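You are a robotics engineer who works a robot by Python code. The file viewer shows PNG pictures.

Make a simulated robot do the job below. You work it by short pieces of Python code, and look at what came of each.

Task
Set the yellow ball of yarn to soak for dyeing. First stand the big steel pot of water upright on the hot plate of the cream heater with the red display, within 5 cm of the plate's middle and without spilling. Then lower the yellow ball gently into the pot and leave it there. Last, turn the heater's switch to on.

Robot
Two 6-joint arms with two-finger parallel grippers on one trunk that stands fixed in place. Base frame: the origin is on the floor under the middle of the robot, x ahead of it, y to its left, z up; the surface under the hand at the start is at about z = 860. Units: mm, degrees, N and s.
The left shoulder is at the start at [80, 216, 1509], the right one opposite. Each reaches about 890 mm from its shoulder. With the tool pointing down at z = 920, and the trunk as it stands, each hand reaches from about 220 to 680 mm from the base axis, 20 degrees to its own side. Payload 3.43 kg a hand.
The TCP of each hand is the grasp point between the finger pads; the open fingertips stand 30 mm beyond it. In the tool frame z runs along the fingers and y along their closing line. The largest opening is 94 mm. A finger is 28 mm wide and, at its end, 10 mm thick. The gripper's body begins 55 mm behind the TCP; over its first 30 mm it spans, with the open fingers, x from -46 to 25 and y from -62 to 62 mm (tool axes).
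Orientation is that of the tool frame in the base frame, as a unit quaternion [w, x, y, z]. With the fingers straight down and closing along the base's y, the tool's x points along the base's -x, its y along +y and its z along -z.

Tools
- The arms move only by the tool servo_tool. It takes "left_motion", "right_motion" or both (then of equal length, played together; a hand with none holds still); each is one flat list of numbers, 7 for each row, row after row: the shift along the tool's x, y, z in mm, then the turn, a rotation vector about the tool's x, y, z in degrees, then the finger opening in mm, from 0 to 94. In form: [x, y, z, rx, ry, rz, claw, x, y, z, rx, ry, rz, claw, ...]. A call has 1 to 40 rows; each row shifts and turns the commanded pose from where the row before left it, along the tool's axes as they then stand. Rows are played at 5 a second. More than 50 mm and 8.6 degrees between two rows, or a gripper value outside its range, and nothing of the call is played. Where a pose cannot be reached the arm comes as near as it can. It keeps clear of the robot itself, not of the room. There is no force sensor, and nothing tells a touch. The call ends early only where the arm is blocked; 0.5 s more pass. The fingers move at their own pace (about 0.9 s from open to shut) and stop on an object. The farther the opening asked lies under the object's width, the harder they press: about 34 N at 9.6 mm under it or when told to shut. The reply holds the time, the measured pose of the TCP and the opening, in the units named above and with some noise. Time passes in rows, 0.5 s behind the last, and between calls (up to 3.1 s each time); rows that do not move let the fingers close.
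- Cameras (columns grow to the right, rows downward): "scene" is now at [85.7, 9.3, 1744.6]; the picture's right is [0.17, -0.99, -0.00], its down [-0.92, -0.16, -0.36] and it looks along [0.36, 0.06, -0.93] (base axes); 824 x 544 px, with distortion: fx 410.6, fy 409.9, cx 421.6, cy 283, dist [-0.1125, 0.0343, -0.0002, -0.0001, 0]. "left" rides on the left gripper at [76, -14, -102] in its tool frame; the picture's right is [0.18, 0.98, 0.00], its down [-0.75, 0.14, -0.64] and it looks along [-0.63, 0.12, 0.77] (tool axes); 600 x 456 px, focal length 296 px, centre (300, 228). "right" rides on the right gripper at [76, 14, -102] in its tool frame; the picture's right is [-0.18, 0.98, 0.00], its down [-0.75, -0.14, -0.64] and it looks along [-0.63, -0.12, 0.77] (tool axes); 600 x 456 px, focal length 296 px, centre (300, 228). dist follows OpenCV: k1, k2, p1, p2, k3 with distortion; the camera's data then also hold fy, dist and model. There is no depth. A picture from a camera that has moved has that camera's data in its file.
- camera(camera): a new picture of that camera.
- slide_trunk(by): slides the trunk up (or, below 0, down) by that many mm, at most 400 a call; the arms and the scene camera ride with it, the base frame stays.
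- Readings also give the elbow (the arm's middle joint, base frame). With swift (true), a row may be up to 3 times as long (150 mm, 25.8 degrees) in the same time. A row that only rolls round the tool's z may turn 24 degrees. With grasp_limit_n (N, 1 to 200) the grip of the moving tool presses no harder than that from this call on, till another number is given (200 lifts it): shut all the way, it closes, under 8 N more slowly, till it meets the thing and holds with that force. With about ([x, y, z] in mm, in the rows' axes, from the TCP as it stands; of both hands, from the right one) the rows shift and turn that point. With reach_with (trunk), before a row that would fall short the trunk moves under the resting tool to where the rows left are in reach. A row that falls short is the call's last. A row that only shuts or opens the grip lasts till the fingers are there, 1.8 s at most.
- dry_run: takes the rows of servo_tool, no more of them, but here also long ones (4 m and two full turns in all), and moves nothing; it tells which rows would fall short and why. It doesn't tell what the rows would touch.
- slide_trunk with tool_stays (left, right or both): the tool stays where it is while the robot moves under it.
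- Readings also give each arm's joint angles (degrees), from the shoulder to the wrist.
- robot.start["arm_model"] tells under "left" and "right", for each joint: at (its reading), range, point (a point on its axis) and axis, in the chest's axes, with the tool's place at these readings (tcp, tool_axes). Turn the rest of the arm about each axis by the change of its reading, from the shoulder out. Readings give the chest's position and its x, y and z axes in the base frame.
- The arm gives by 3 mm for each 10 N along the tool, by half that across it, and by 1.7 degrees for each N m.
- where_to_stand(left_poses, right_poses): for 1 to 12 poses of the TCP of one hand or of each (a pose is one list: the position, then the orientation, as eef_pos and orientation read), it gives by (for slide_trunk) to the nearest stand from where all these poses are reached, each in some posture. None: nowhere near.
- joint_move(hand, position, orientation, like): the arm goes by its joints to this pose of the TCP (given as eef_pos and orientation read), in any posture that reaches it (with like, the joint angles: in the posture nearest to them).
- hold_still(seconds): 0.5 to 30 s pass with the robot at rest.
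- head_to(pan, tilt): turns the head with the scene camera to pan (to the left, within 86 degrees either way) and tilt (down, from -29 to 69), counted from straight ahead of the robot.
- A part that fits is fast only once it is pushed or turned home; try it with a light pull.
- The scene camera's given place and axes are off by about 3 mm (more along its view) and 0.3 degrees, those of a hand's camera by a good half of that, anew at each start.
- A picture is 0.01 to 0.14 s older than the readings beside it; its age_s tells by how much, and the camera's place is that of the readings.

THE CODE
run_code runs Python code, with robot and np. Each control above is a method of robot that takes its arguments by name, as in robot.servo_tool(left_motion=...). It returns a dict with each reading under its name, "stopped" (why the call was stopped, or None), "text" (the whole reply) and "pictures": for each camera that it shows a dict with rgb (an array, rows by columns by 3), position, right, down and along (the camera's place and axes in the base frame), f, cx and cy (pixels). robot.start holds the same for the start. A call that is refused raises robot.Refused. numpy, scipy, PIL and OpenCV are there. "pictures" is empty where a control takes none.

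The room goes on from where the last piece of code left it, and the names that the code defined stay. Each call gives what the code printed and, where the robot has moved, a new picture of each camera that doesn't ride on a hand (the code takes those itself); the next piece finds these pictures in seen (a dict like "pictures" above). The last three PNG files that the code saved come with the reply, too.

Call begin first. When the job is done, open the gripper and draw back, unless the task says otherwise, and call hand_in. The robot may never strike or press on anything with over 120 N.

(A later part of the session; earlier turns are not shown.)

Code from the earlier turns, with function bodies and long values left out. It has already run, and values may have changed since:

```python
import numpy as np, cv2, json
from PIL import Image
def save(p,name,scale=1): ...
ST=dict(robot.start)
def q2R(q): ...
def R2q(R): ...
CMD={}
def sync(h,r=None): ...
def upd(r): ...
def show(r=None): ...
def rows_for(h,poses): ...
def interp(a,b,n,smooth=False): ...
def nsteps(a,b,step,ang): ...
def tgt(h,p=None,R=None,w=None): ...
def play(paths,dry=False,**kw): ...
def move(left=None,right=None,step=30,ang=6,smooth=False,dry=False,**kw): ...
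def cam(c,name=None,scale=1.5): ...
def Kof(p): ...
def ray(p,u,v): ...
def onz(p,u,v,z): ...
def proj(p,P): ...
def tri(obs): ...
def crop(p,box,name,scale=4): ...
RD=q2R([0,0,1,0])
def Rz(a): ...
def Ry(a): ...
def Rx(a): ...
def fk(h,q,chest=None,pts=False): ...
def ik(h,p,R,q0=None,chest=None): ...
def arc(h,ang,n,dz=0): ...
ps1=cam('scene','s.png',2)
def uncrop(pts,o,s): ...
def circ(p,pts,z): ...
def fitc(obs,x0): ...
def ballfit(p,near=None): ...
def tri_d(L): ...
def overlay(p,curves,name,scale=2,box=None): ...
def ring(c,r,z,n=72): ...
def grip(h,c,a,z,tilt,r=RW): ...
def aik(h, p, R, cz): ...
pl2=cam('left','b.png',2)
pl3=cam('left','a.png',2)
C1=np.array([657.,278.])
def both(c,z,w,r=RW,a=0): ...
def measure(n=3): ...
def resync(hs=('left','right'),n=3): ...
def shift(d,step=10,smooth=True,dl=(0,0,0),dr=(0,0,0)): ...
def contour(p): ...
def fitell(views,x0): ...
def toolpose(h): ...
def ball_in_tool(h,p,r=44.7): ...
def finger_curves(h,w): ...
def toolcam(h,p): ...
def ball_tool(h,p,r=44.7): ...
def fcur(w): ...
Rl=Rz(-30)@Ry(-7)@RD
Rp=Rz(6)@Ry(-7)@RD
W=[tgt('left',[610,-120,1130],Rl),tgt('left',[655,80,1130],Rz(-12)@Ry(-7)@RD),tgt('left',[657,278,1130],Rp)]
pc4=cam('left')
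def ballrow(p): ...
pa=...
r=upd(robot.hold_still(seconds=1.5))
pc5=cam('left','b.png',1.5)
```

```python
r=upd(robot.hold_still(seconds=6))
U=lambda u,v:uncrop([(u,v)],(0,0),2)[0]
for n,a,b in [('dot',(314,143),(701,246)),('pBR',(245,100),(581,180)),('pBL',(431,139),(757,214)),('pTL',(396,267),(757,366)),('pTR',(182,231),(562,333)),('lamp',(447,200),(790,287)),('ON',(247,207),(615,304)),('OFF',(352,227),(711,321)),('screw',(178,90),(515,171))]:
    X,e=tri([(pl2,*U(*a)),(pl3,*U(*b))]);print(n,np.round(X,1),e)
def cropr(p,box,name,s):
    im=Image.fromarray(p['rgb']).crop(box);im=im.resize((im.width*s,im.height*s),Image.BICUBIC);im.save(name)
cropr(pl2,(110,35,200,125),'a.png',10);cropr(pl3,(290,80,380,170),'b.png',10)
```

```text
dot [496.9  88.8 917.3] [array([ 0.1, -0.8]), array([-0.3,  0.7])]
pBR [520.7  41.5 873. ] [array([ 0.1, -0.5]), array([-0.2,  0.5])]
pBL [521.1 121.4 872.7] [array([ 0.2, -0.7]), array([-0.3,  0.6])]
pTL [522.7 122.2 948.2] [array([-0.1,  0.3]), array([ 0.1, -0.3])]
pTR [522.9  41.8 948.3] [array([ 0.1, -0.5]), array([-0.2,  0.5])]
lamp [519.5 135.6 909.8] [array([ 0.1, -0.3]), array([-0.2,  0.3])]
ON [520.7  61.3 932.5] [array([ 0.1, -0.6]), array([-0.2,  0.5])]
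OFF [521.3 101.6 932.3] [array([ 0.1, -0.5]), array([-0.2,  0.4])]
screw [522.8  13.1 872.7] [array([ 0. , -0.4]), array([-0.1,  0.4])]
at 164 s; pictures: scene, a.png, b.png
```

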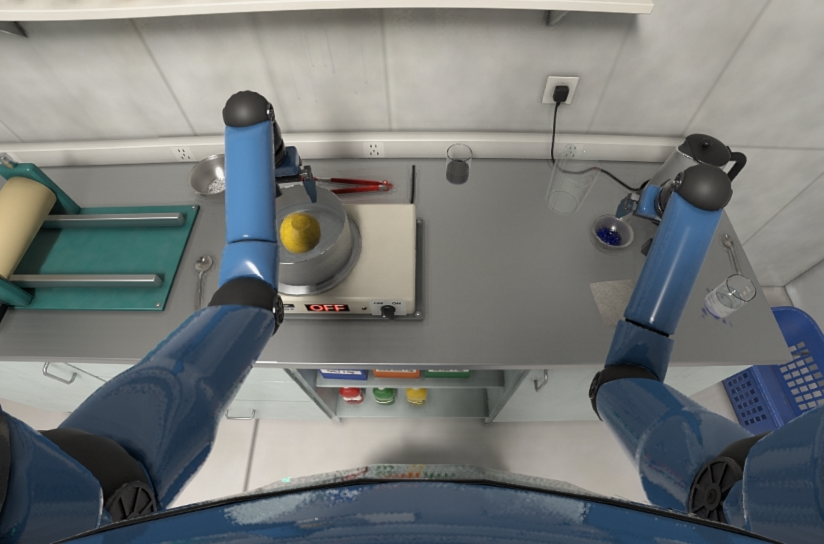

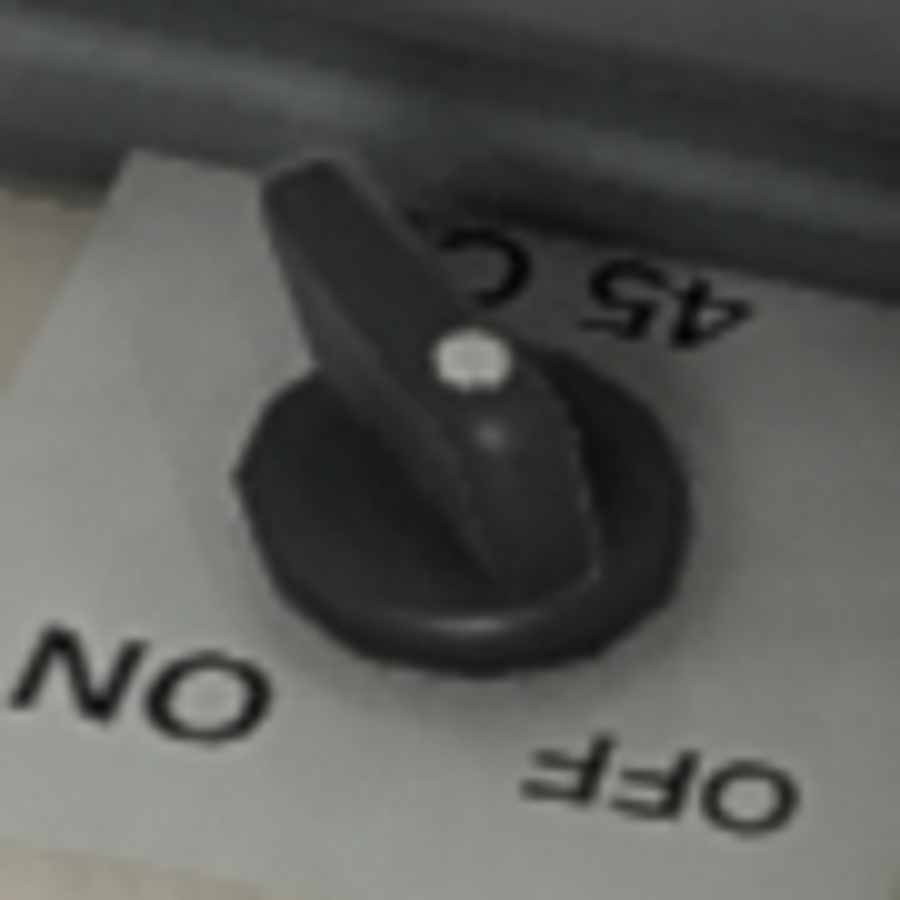

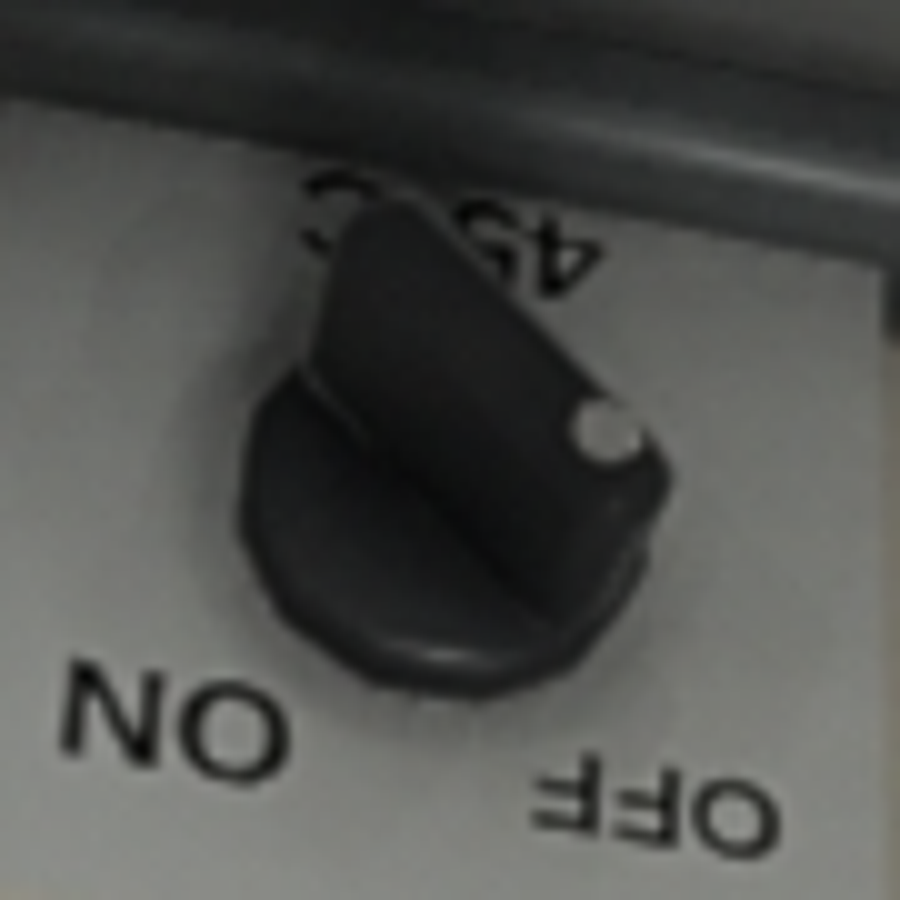

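```python
KY,KZ=81.6,910.0
def kpose(phi,xc=511.5,th=42,b=1.0,back=0):
    R=Rx(phi)@Ry(-(90-th))@RD
    c=np.array([xc,KY,KZ])+Rx(phi)@np.array([0,0,b])
    return c-R@np.array([-14,0,30+back]),R
for cz in(1500,1430,1370,1320):
    q=[-20,0,0,110,0,-50,0];print(cz)
    for phi in(-45,-22,0,22,45):
        q,e=ik('left',*kpose(phi),q,chest=[0,0,cz]);print('  ',phi,q,e,np.round(fk('left',q,[0,0,cz],True)[2][3]))
box=np.array([[x,y,z] for x in(-46,25) for y in(-62,62) for z in(-55,-85)]+[[x,y,30] for x in(-14,14) for y in(-23,23)]+[[76,-14,-102]])
for phi in(-45,0,45):
    p,R=kpose(phi);P=box@R.T+p;print(phi,np.round(p),'lowest',np.round(P[P[:,2].argmin()]),'body',np.round(P[:8][P[:8,2].argmin()]),'front',np.round(P[:8][P[:8,0].argmax()]),'cam',np.round(P[-1]))
```

```text
1500
   -45 [ -6.8 -12.9   0.   86.7  58.6 -26.6 -15.1] 0.0 [  35.  221. 1139.]
   -22 [-17.6 -13.1   0.   93.1   1.7 -28.3  26.4] 0.0 [  36.  230. 1139.]
   0 [-28.4 -10.2   0.   92.5 -31.6 -42.5  44.3] 0.0 [  55.  229. 1137.]
   22 [-37.4  -5.1   0.   85.6 -50.3 -57.7  46.9] 0.0 [  83.  213. 1136.]
   45 [-43.9   2.    0.   71.6 -65.2 -70.6  45.2] 0.0 [ 115.  181. 1139.]
1430
   -45 [ -6.8 -16.1   0.  102.4  42.2 -34.7   3.9] 0.0 [  15.  223. 1072.]
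   -22 [-17.6 -15.1   0.  107.5   1.2 -40.8  27. ] 0.0 [  24.  233. 1071.]
   0 [-28.4 -11.8   0.  106.6 -26.1 -53.5  36.2] 0.0 [  46.  234. 1068.]
   22 [-37.4  -7.    0.  100.2 -45.3 -66.3  36.2] 0.0 [  74.  220. 1066.]
   45 [-43.9  -1.3   0.   88.5 -61.6 -76.7  32.6] 0.0 [ 100.  196. 1067.]
1370
   -45 [ -6.8 -16.9   0.  113.9  34.  -43.1  14.3] 0.0 [  10.  224. 1013.]
   -22 [-17.6 -14.9   0.  118.1   1.  -51.6  27.3] 0.0 [  25.  233. 1010.]
   0 [-28.4 -11.2   0.  116.9 -23.3 -63.4  30.8] 0.0 [  50.  232. 1008.]
   22 [-37.4  -6.6   0.  110.7 -42.6 -74.1  28.3] 0.0 [  76.  219. 1006.]
   45 [-43.9  -2.    0.  100.  -59.8 -82.   23. ] 0.0 [  97.  199. 1007.]
1320
   -45 [ -6.8 -16.2   0.  122.3  29.5 -50.9  20.9] 0.0 [ 14. 223. 962.]
   -22 [-17.6 -13.3   0.  125.9   0.9 -61.   27.5] 0.0 [ 34. 230. 959.]
   0 [-28.4  -9.2   0.  124.3 -21.8 -72.1  26.9] 0.0 [ 61. 226. 957.]
   22 [-37.4  -5.    0.  118.2 -41.2 -80.9  22. ] 0.0 [ 84. 212. 956.]
   45 [-43.9  -1.2   0.  108.2 -59.1 -86.6  15.3] 0.0 [101. 195. 957.]
-45 [480.  89. 918.] lowest [493.  84. 880.] body [422. 146. 887.] front [ 470.   95. 1012.] cam [353.  88. 936.]
0 [480.  82. 921.] lowest [493.  59. 890.] body [422.  20. 939.] front [470.  20. 992.] cam [353.  68. 932.]
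45 [480.  74. 918.] lowest [493.  79. 880.] body [422.  17. 887.] front [470. -20. 924.] cam [353.  56. 916.]
at 164 s; pictures: none, as the robot has not moved
```

```python
W=[tgt('left',[560,200,1140],Ry(-35)@RD,94),tgt('left',[440,130,1050],kpose(-20)[1],28)]
r=play({'left':W},dry=True)
assert 'every row' in r['text']
for w in W: move(left=w,step=25)
r=upd(robot.slide_trunk(by=-100,tool_stays='left'));resync(n=1)
W=[tgt('left',*kpose(-45,back=60))]
r=play({'left':W+[tgt('left',*kpose(a)) for a in range(-45,46,15)]},dry=True)
assert 'every row' in r['text']
move(left=W[0],step=15,ang=4)
pk1=cam('left','a.png',2);show()
```

```text
every row is in reach
left at [560.5, 199.9, 1139.2] err [ 0.5 -0.1 -0.8] 0.1 w 93.8
left at [440.9, 131.2, 1049.8] err [ 0.9  1.2 -0.2] 0.2 w 66.5
left offset [1.4 1.2 0.2]
right offset [  1.3   0.8 -99.7]
every row is in reach
left at [433.9, 118.3, 945.1] err [-1.3  0.8 -0.8] 0.4 w 27.8
left [433.9, 118.3, 945.1] [0.373, -0.158, 0.844, -0.35] w 27.8 j [-0.4, -24.6, 0.0, 119.3, 41.1, -45.3, 5.5] elb [-36.3, 219.5, 1052.2]
right [599.2, -439.3, 1047.6] [0.255, 0.171, 0.951, -0.045] w 94.2 j [24.1, 23.2, 0.0, 100.4, 2.0, -93.6, -3.1] elb [241.4, -286.9, 1080.8]
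t 172.4 stopped None chest [-0.8, -0.7, 1399.6]
at 172 s; pictures: scene, a.png
```

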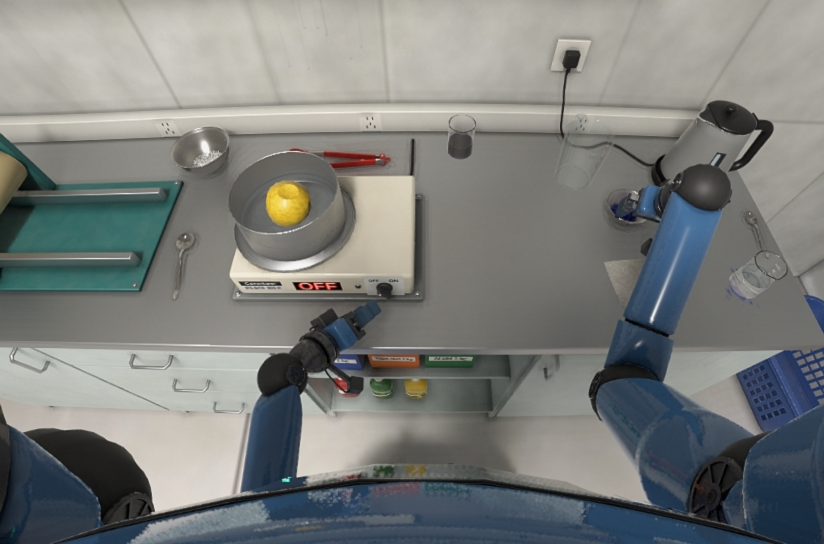

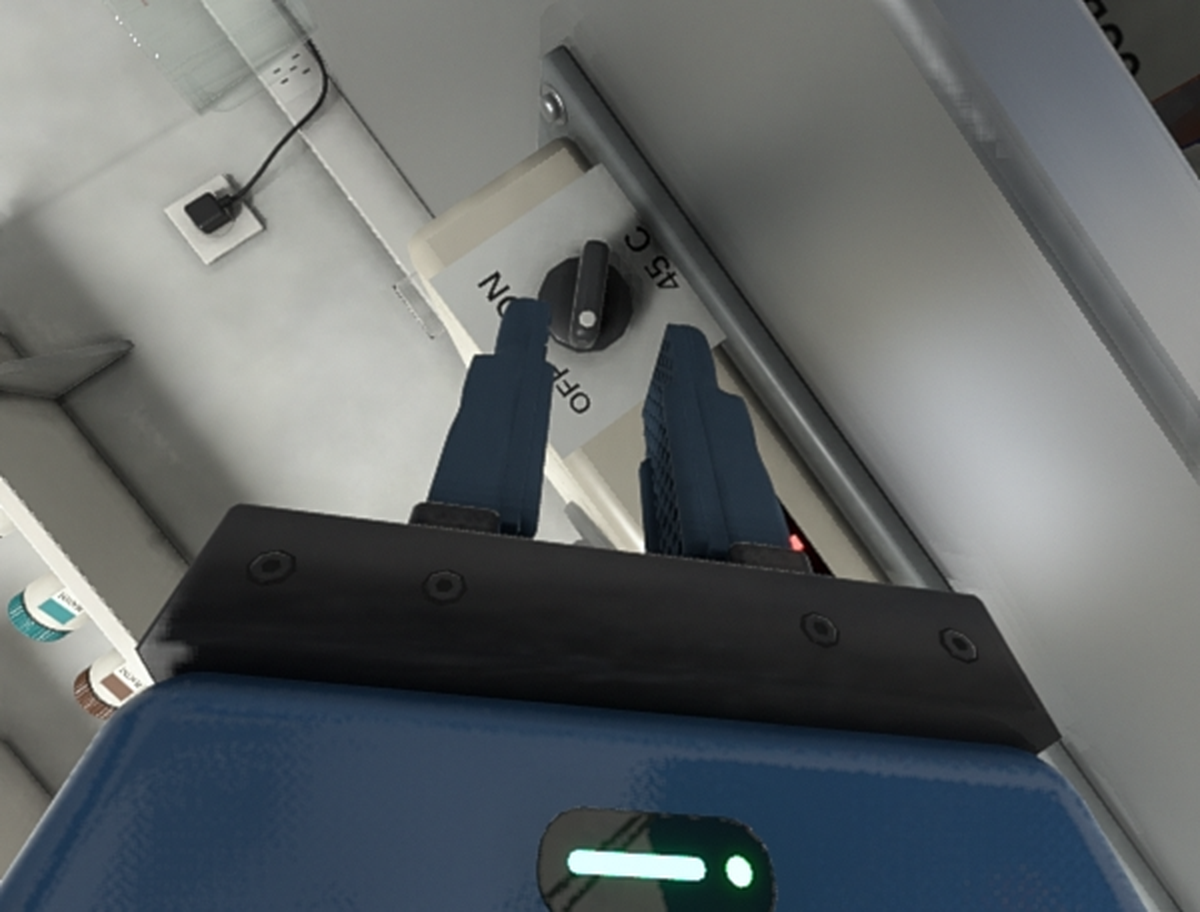

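```python
move(left=tgt('left',*kpose(-45,back=28)),step=8)
pk2=cam('left')
def kmodel(phi,y=KY,z=KZ):
    t=np.linspace(0,2*np.pi,40);c=np.array([0,y,z])
    disc=np.c_[np.full(40,516.),y+19*np.cos(t),z+19*np.sin(t)]
    bar=np.array([[497,s*4,b] for s in(-1,1) for b in np.linspace(-17,17,15)])@Rx(phi).T+c
    return [(disc,(255,0,0)),(bar,(0,255,0)),(np.array([[497,0,10.]])@Rx(phi).T+c,(0,0,255))]
overlay(pk1,kmodel(-45),'a.png',8,(245,100,345,200));overlay(pk2,kmodel(-45),'b.png',8,(245,115,345,215))
def dot(p,guess):
    u,v=np.round(proj(p,guess)[0]).astype(int);g=p['rgb'][v-7:v+8,u-7:u+8].mean(2)
    m=np.clip(g-(g.max()+np.median(g))/2,0,None);yy,xx=np.mgrid[-7:8,-7:8]
    return u+(m*xx).sum()/m.sum(),v+(m*yy).sum()/m.sum()
G=np.array([497,88.8,917.3]);print(dot(pk1,G),dot(pk2,G))
print(tri([(pk1,*dot(pk1,G)),(pk2,*dot(pk2,G)),(pl2,*U(314,143)),(pl3,*U(701,246))]))
```

```text
left at [457.9, 103.4, 930.4] err [-1.1  1.  -0.4] 0.4 w 27.8
(np.float64(292.90651512726106), np.float64(159.08340003201536)) (np.float64(294.131621187801), np.float64(185.39341894060996))
(array([495.45522623,  88.69627792, 919.17543157]), [array([0.9, 0. ]), array([ 0.4, -0.3]), array([-1.2, -0.8]), array([0.1, 1.4])])
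at 174 s; pictures: scene, a.png, b.png
```

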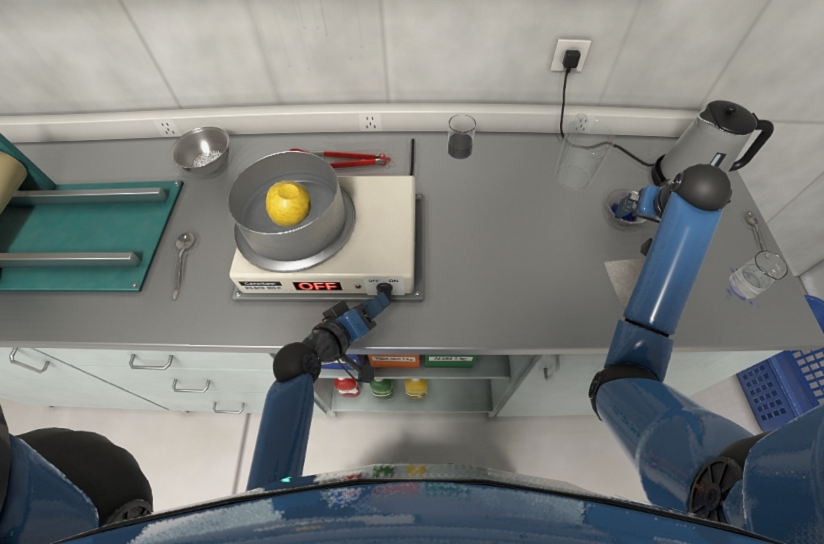

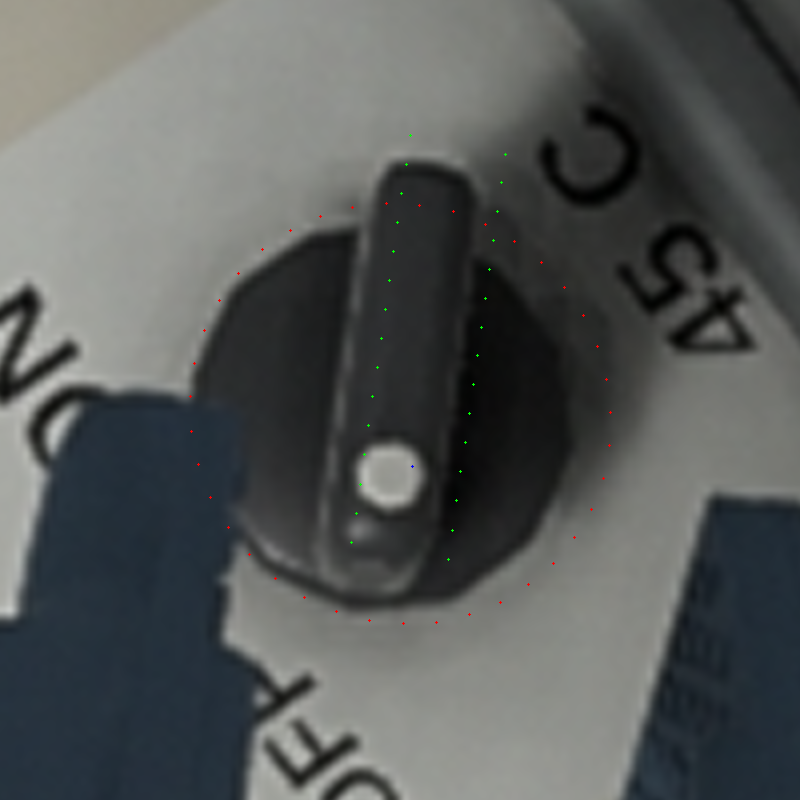

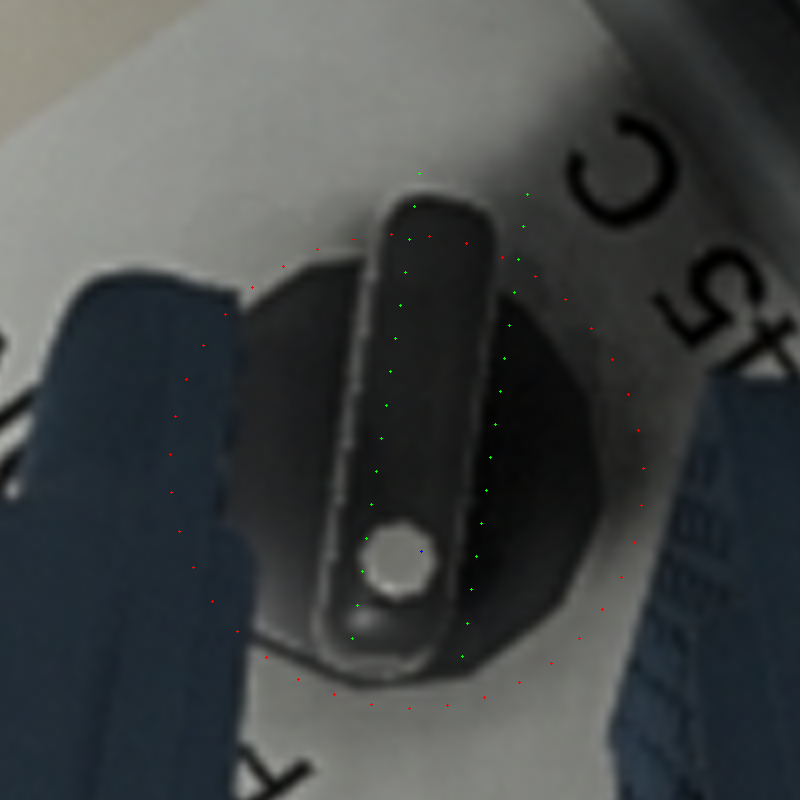

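```python
KY,KZ=80.6,910.6;XC=510.
move(left=tgt('left',*kpose(-45,XC)),step=5,smooth=True)
pk3=cam('left');crop(pk3,(220,120,380,280),'a.png',5)
play({'left':[tgt('left',w=16),tgt('left',w=16),tgt('left',w=0)]},grasp_limit_n=30)
r=upd(robot.hold_still(seconds=1));show()
pk4=cam('left');crop(pk4,(220,120,380,280),'b.png',5)
```

```text
left at [479.0, 88.0, 919.3] err [ 0.7 -0.1  1.2] 0.3 w 27.8
left at [479.5, 88.4, 919.4] err [1.2 0.3 1.3] 0.5 w 9.0
left [479.5, 88.4, 919.4] [0.372, -0.155, 0.846, -0.35] w 9.0 j [-6.8, -17.0, 0.0, 109.2, 37.4, -39.7, 10.0] elb [9.2, 224.5, 1041.9]
right [598.1, -439.1, 1048.5] [0.255, 0.171, 0.951, -0.045] w 94.2 j [24.1, 23.2, 0.0, 100.4, 2.0, -93.6, -3.1] elb [241.4, -286.9, 1080.8]
t 178.2 stopped None chest [-0.9, -0.7, 1399.6]
at 178 s; pictures: scene, a.png, b.png
```

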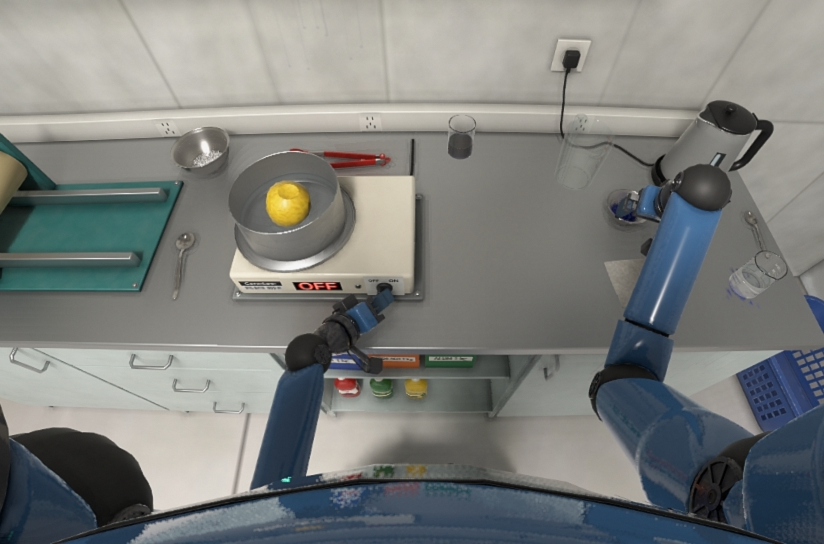

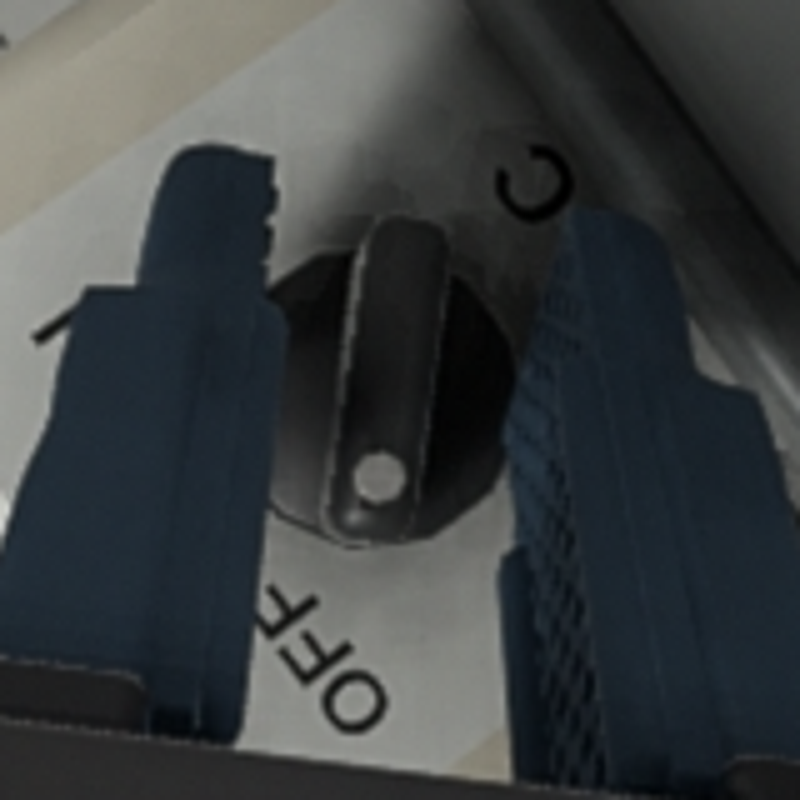

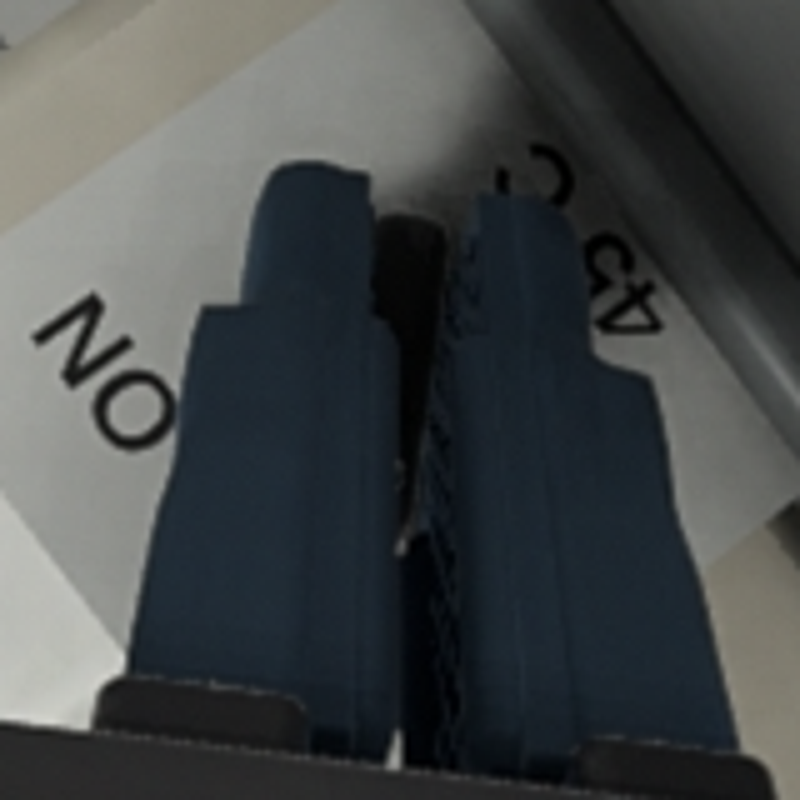

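```python
def turn(a,b):
    n=int(np.ceil(abs(b-a)/3))
    return play({'left':[tgt('left',*kpose(x,XC)) for x in np.linspace(a,b,n+1)[1:]]})
a=-45
for b in(-33,-15,5,22,34):
    r=turn(a,b);a=b
    if r['stopped'] or r['left_width']>12.5 or r['left_width']<6: print('halt at',b);break
pk5=cam('left','a.png',1.5);p=cam('scene');crop(p,(220,220,460,380),'b.png',4);show()
```

```text
left at [477.7, 86.0, 920.7] err [-0.6 -0.4  1.2] 0.5 w 9.0
left at [477.5, 82.9, 922.9] err [-0.8 -0.5  2. ] 0.4 w 9.0
left at [477.9, 78.9, 921.5] err [-0.4 -0.8  0.3] 0.3 w 9.0
left at [478.6, 75.5, 921.2] err [ 0.3 -1.1  0.7] 0.2 w 9.0
left at [477.3, 73.8, 920.1] err [-1.  -0.8  0.7] 0.1 w 9.0
left [477.3, 73.8, 920.1] [0.389, 0.119, 0.874, 0.266] w 9.0 j [-41.7, -4.5, 0.0, 101.1, -52.7, -76.1, 29.9] elb [86.7, 210.7, 1034.5]
right [598.0, -439.8, 1048.7] [0.255, 0.169, 0.951, -0.044] w 94.2 j [24.1, 23.2, 0.0, 100.5, 2.0, -93.7, -3.2] elb [240.2, -288.8, 1078.6]
t 185.1 stopped None chest [0.4, -1.2, 1398.9]
at 185 s; pictures: scene, a.png, b.png
```

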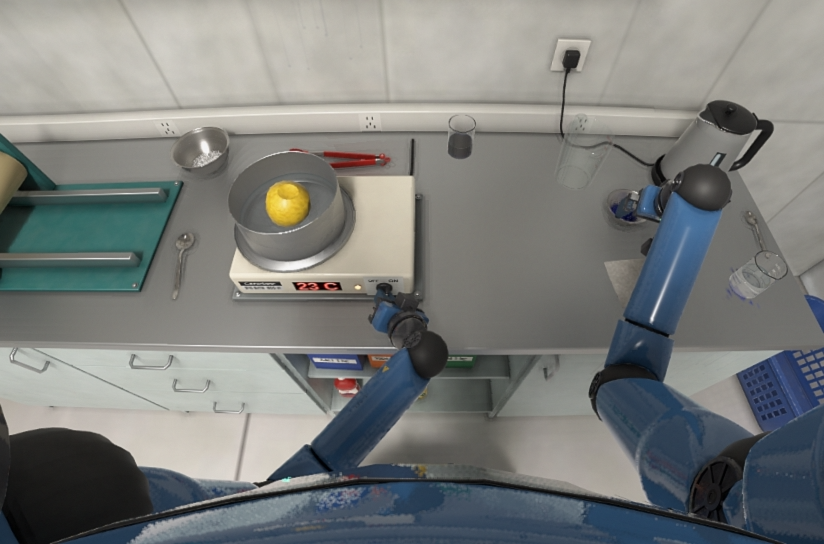

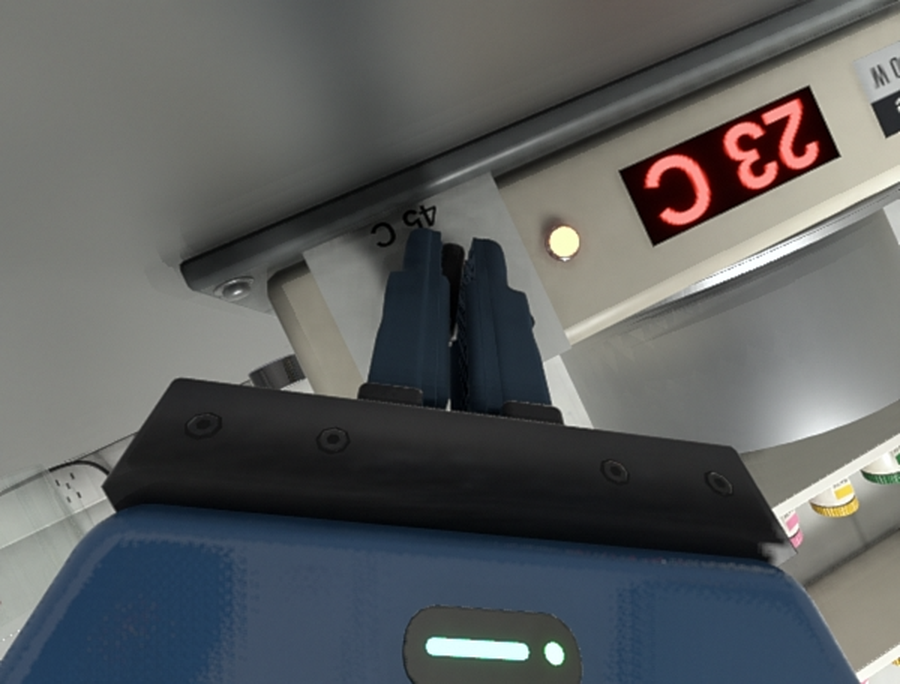

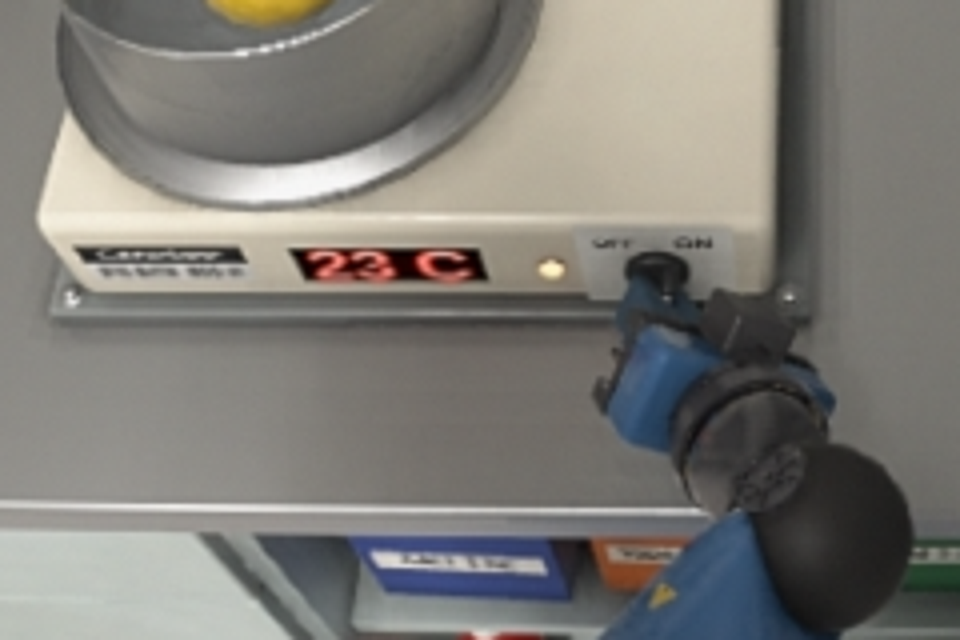

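```python
turn(34,40)
if ST['left_width']<9.8: turn(40,44);a=44
else: a=40
play({'left':[tgt('left',w=w) for w in(12,20,28,28,28)]})
move(left=tgt('left',*kpose(a,XC,back=55)),step=8,smooth=True)
r=upd(robot.hold_still(seconds=2))
pk6=cam('left','a.png',1.5);overlay(pk6,kmodel(45),'b.png',8,(245,100,345,200));show()
```

```text
left at [477.5, 72.6, 919.4] err [-0.8 -1.1  0.6] 0.2 w 9.0
left at [478.7, 71.6, 918.8] err [ 0.4 -1.6  0.5] 0.2 w 9.0
left at [478.2, 72.9, 917.5] err [-0.1 -0.3 -0.8] 0.2 w 28.0
left at [437.1, 47.9, 945.8] err [-0.4  0.3  1.1] 0.2 w 28.0
left [437.3, 47.9, 945.7] [0.377, 0.152, 0.848, 0.341] w 28.0 j [-51.9, -3.7, 0.0, 102.3, -60.6, -89.0, 27.2] elb [89.4, 205.8, 1035.0]
right [598.9, -439.1, 1048.2] [0.256, 0.17, 0.951, -0.046] w 94.2 j [24.1, 23.2, 0.0, 100.5, 2.0, -93.7, -3.2] elb [241.2, -287.2, 1081.5]
t 192.4 stopped None chest [1.3, 0.1, 1397.6]
at 192 s; pictures: scene, a.png, b.png
```

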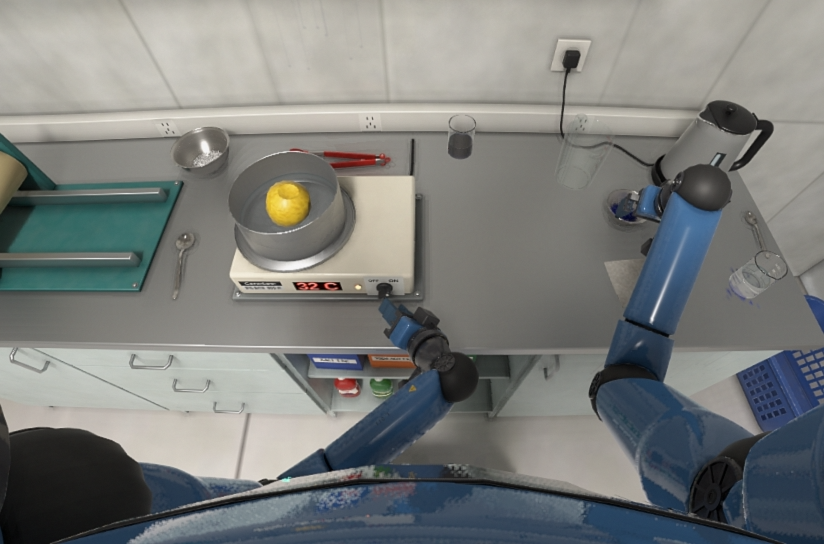

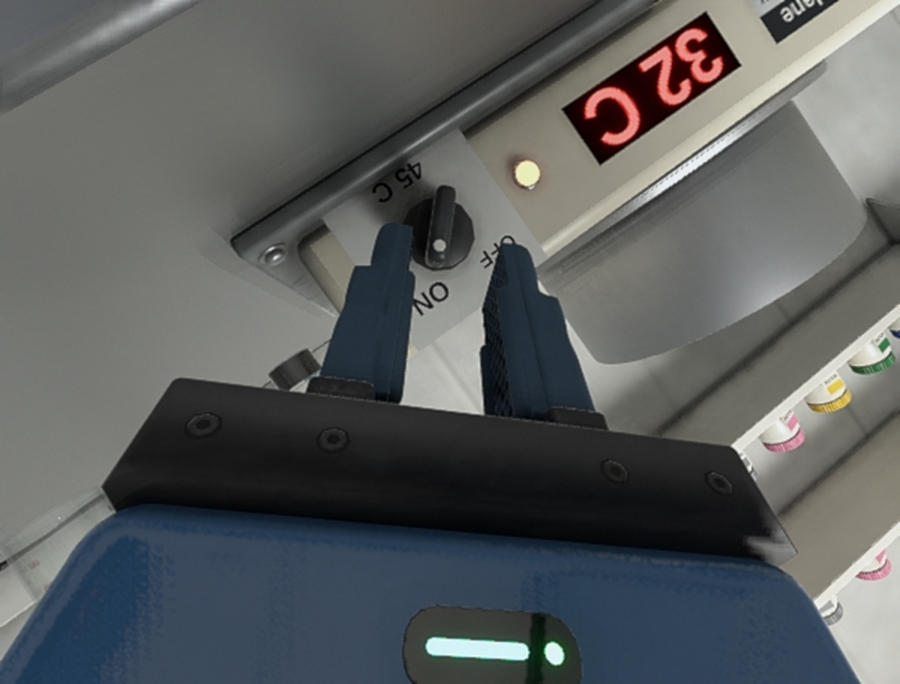

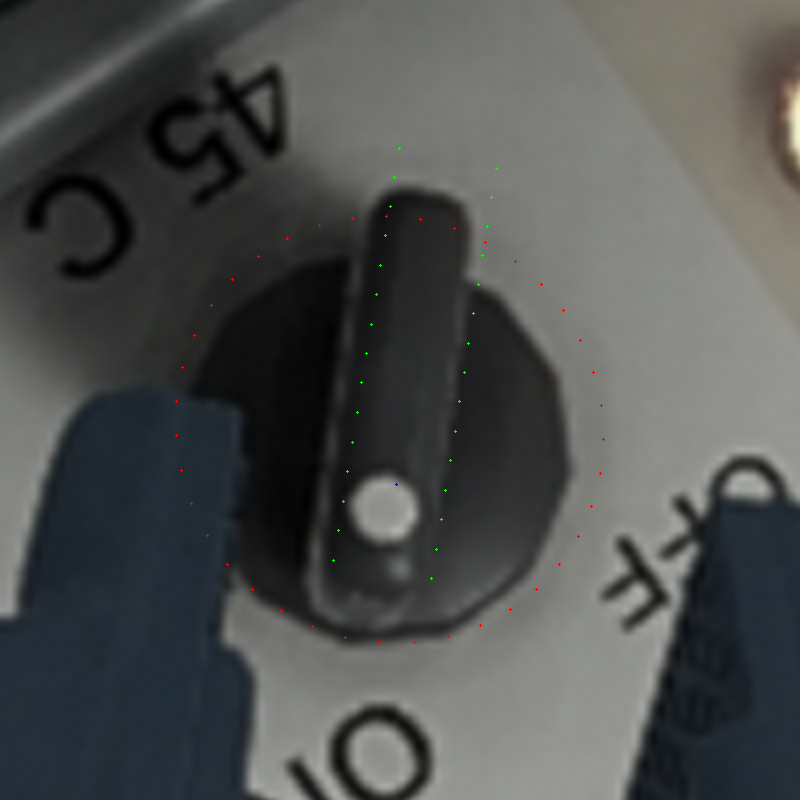

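```python
W=[tgt('left',[410,50,1020],kpose(15)[1],94),tgt('left',[400,60,1050],Ry(-45)@RD,94)]
r=play({'left':W},dry=True)
assert 'every row' in r['text']
move(left=W[0],step=20,grasp_limit_n=200);move(left=W[1],step=20)
r=upd(robot.slide_trunk(by=ST['trunk travel left (down, up)'][1]));resync(n=1)
W=[tgt('left',[380,480,1150],Rz(35)@Ry(-45)@RD,94)];WR=tgt('right',[400,-470,1150],Rz(-35)@Ry(-45)@RD,94)
r=move(left=W[0],right=WR,dry=True)
if 'every row' in r['text']: move(left=W[0],right=WR)
r=upd(robot.hold_still(seconds=3))
pf=cam('scene')
overlay(pf,[(ring(C1,109,1052,60),(255,0,0)),(ring(C1,131,957,60),(0,255,0))],'a.png',5,(225,160,440,335))
Image.fromarray(np.vstack([ps1['rgb'][110:400],pf['rgb'][110:400]])).resize((1648,1160),Image.LANCZOS).save('b.png');show()
```

```text
every row is in reach
left at [409.7, 50.4, 1020.8] err [-0.3  0.4  0.8] 0.4 w 93.6
left at [399.1, 59.2, 1050.7] err [-0.9 -0.8  0.7] 0.4 w 93.6
left offset [ -1.1  -1.1 111.6]
right offset [ -0.8  -0.7 111.5]
left hand would fall short: row 11, 12, 13, 14, 15 (row 11: the arm would meet the robot's body; short by 8.0 mm and 1.0 degrees; another posture of the arm reaches the last pose; with reach_with the robot looks for a place from which the rows are in reach)
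left [399.0, 58.9, 1161.6] [0.383, 0.002, 0.924, -0.002] w 93.6 j [-41.6, -12.5, 0.0, 139.5, -27.8, -90.0, 31.9] elb [49.5, 245.0, 1143.8]
right [598.7, -440.0, 1159.0] [0.255, 0.169, 0.951, -0.044] w 94.2 j [24.2, 23.4, 0.0, 100.7, 2.1, -94.1, -3.2] elb [242.8, -287.9, 1189.7]
t 200.2 stopped None chest [-0.3, -0.1, 1506.5]
at 200 s; pictures: scene, a.png, b.png
```

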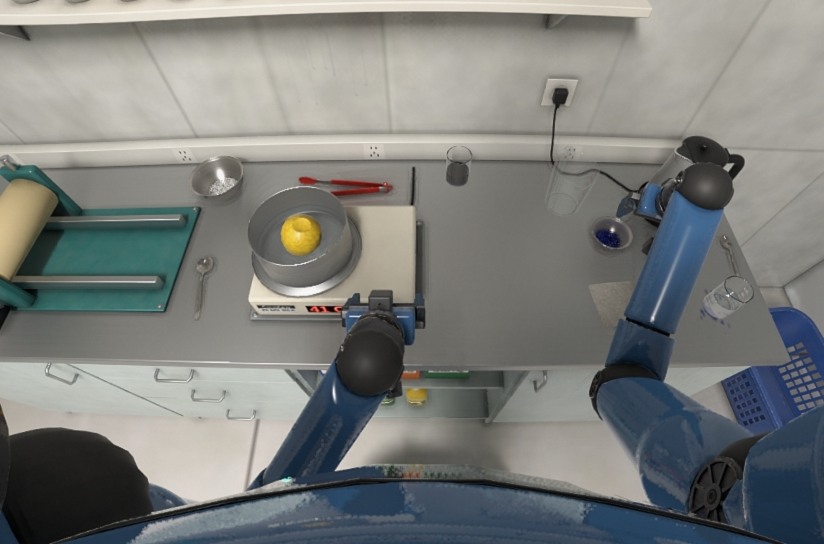

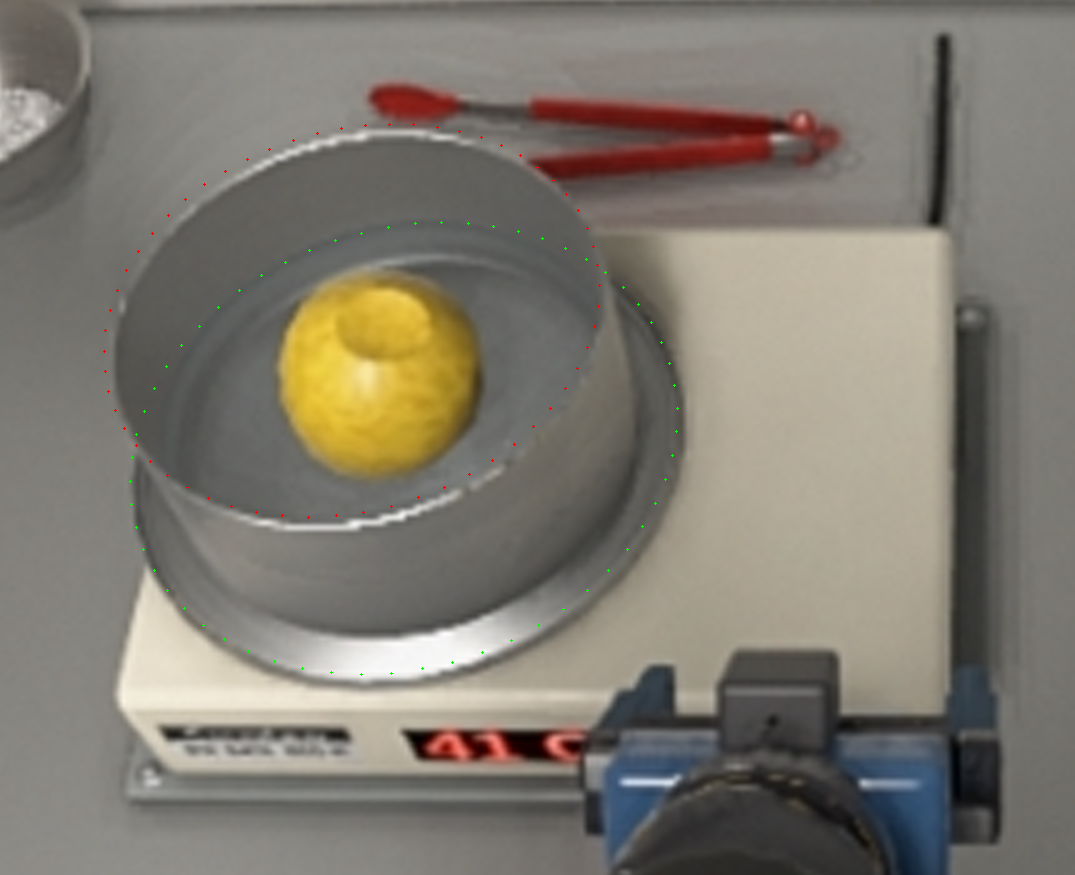

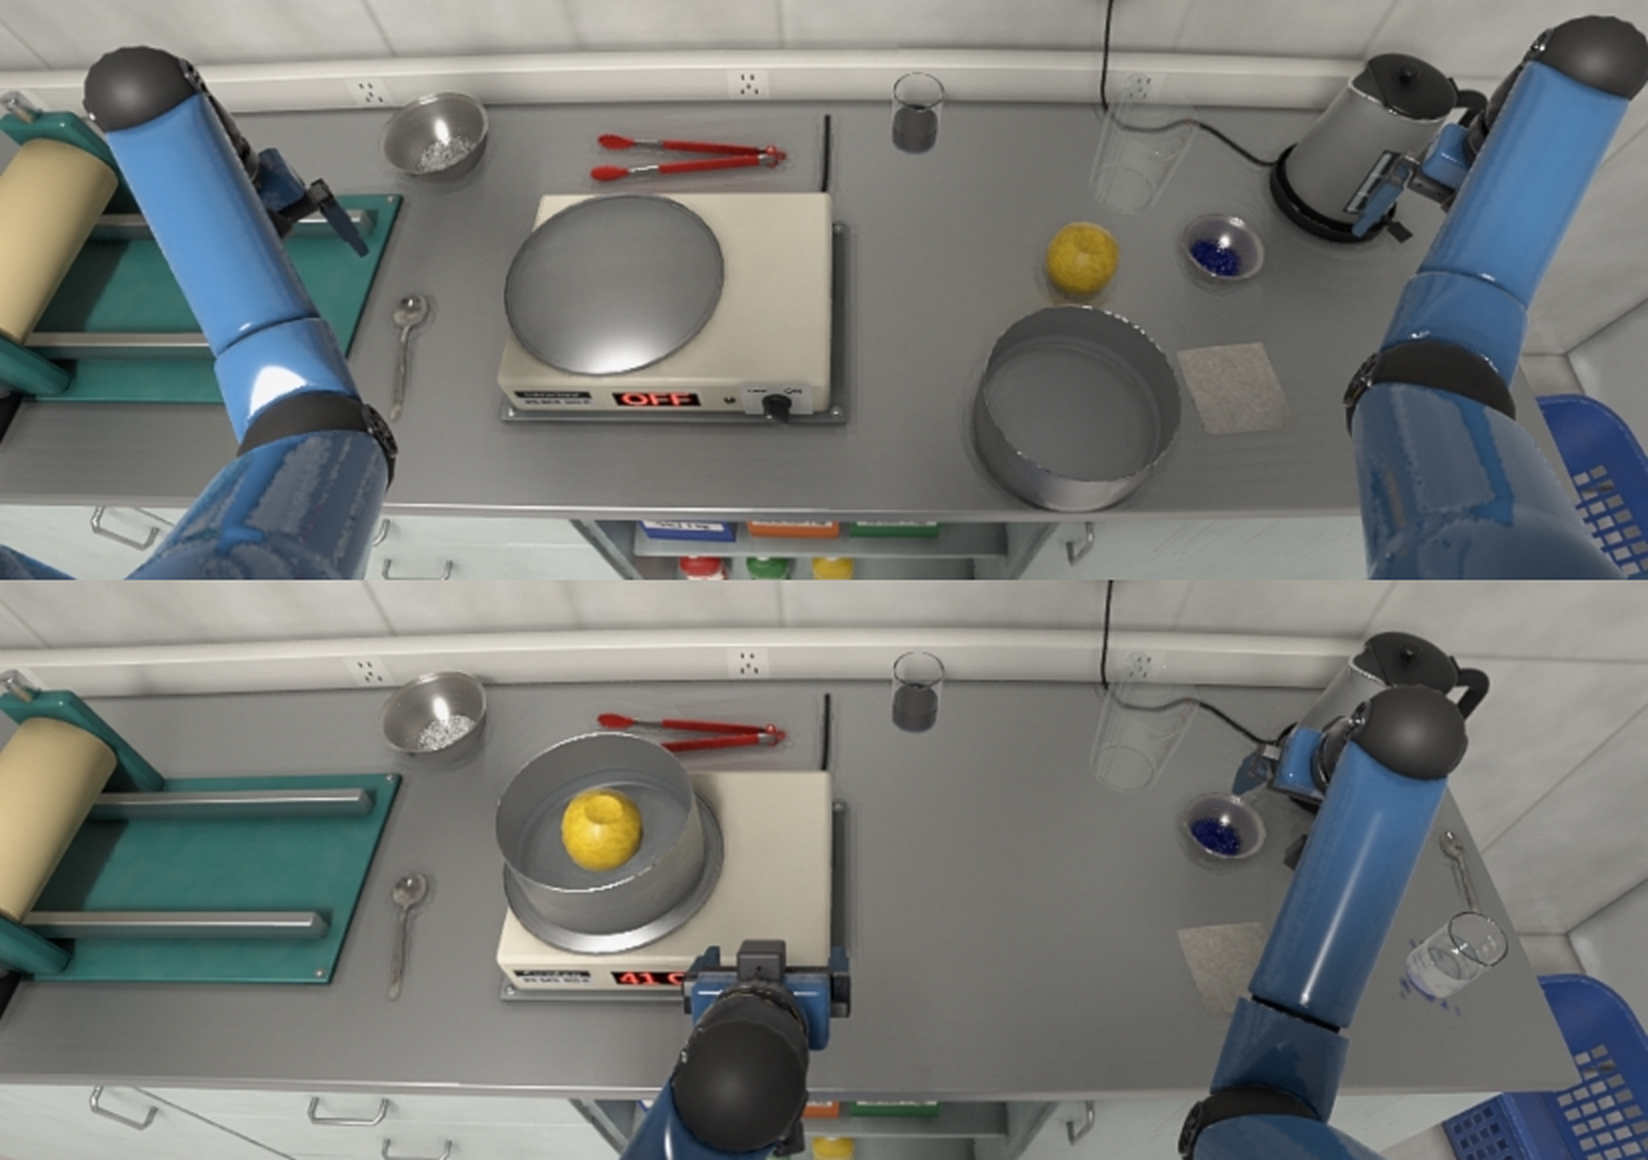

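```python
r=upd(robot.hold_still(seconds=4))
p=cam('left');Image.fromarray(p['rgb']).rotate(180).resize((1200,912),Image.LANCZOS).save('a.png');show()
```

```text
left [399.0, 58.9, 1161.6] [0.383, 0.002, 0.924, -0.002] w 93.6 j [-41.6, -12.5, 0.0, 139.5, -27.8, -90.1, 31.9] elb [49.5, 245.0, 1143.8]
right [598.7, -440.0, 1159.1] [0.255, 0.169, 0.951, -0.044] w 94.2 j [24.2, 23.4, 0.0, 100.7, 2.1, -94.1, -3.2] elb [242.8, -287.9, 1189.7]
t 204.2 stopped None chest [-0.3, -0.1, 1506.5]
at 204 s; pictures: scene, a.png
```

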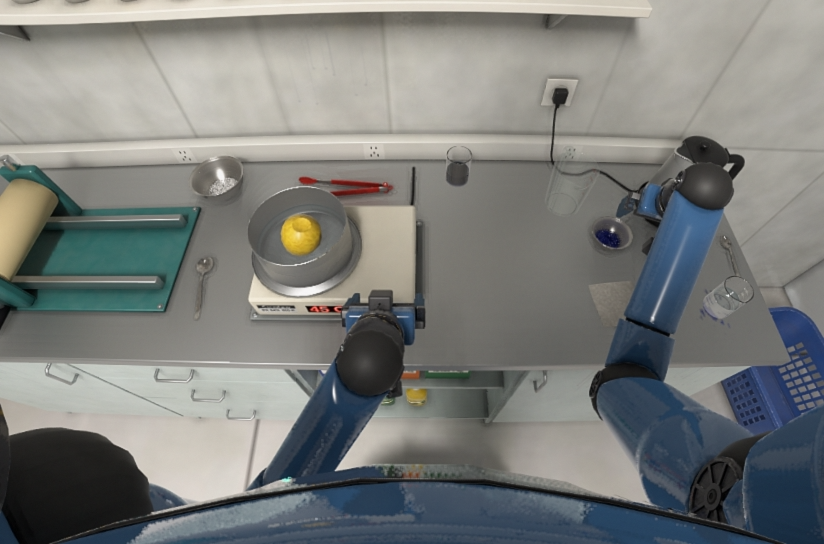

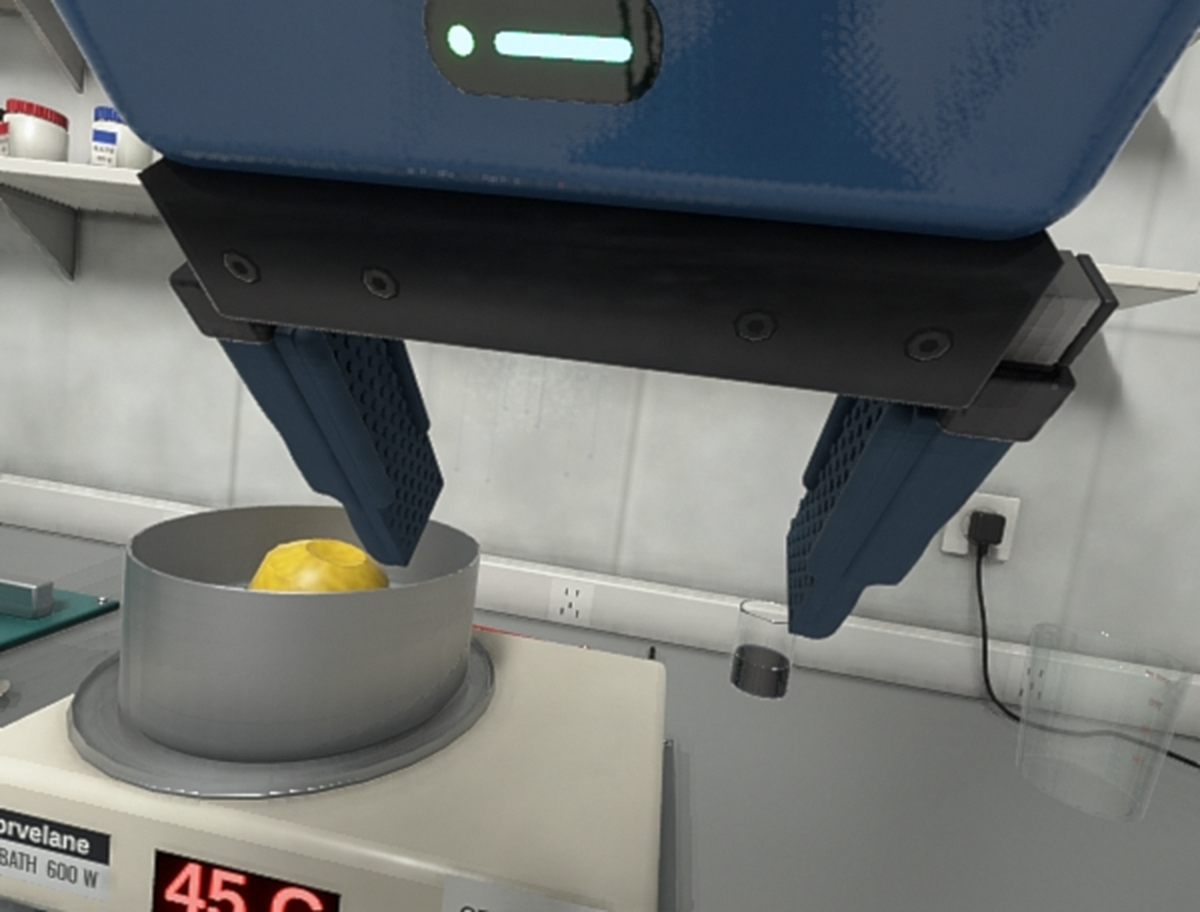

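Request:
hand_in()

```text
Handed in.
```

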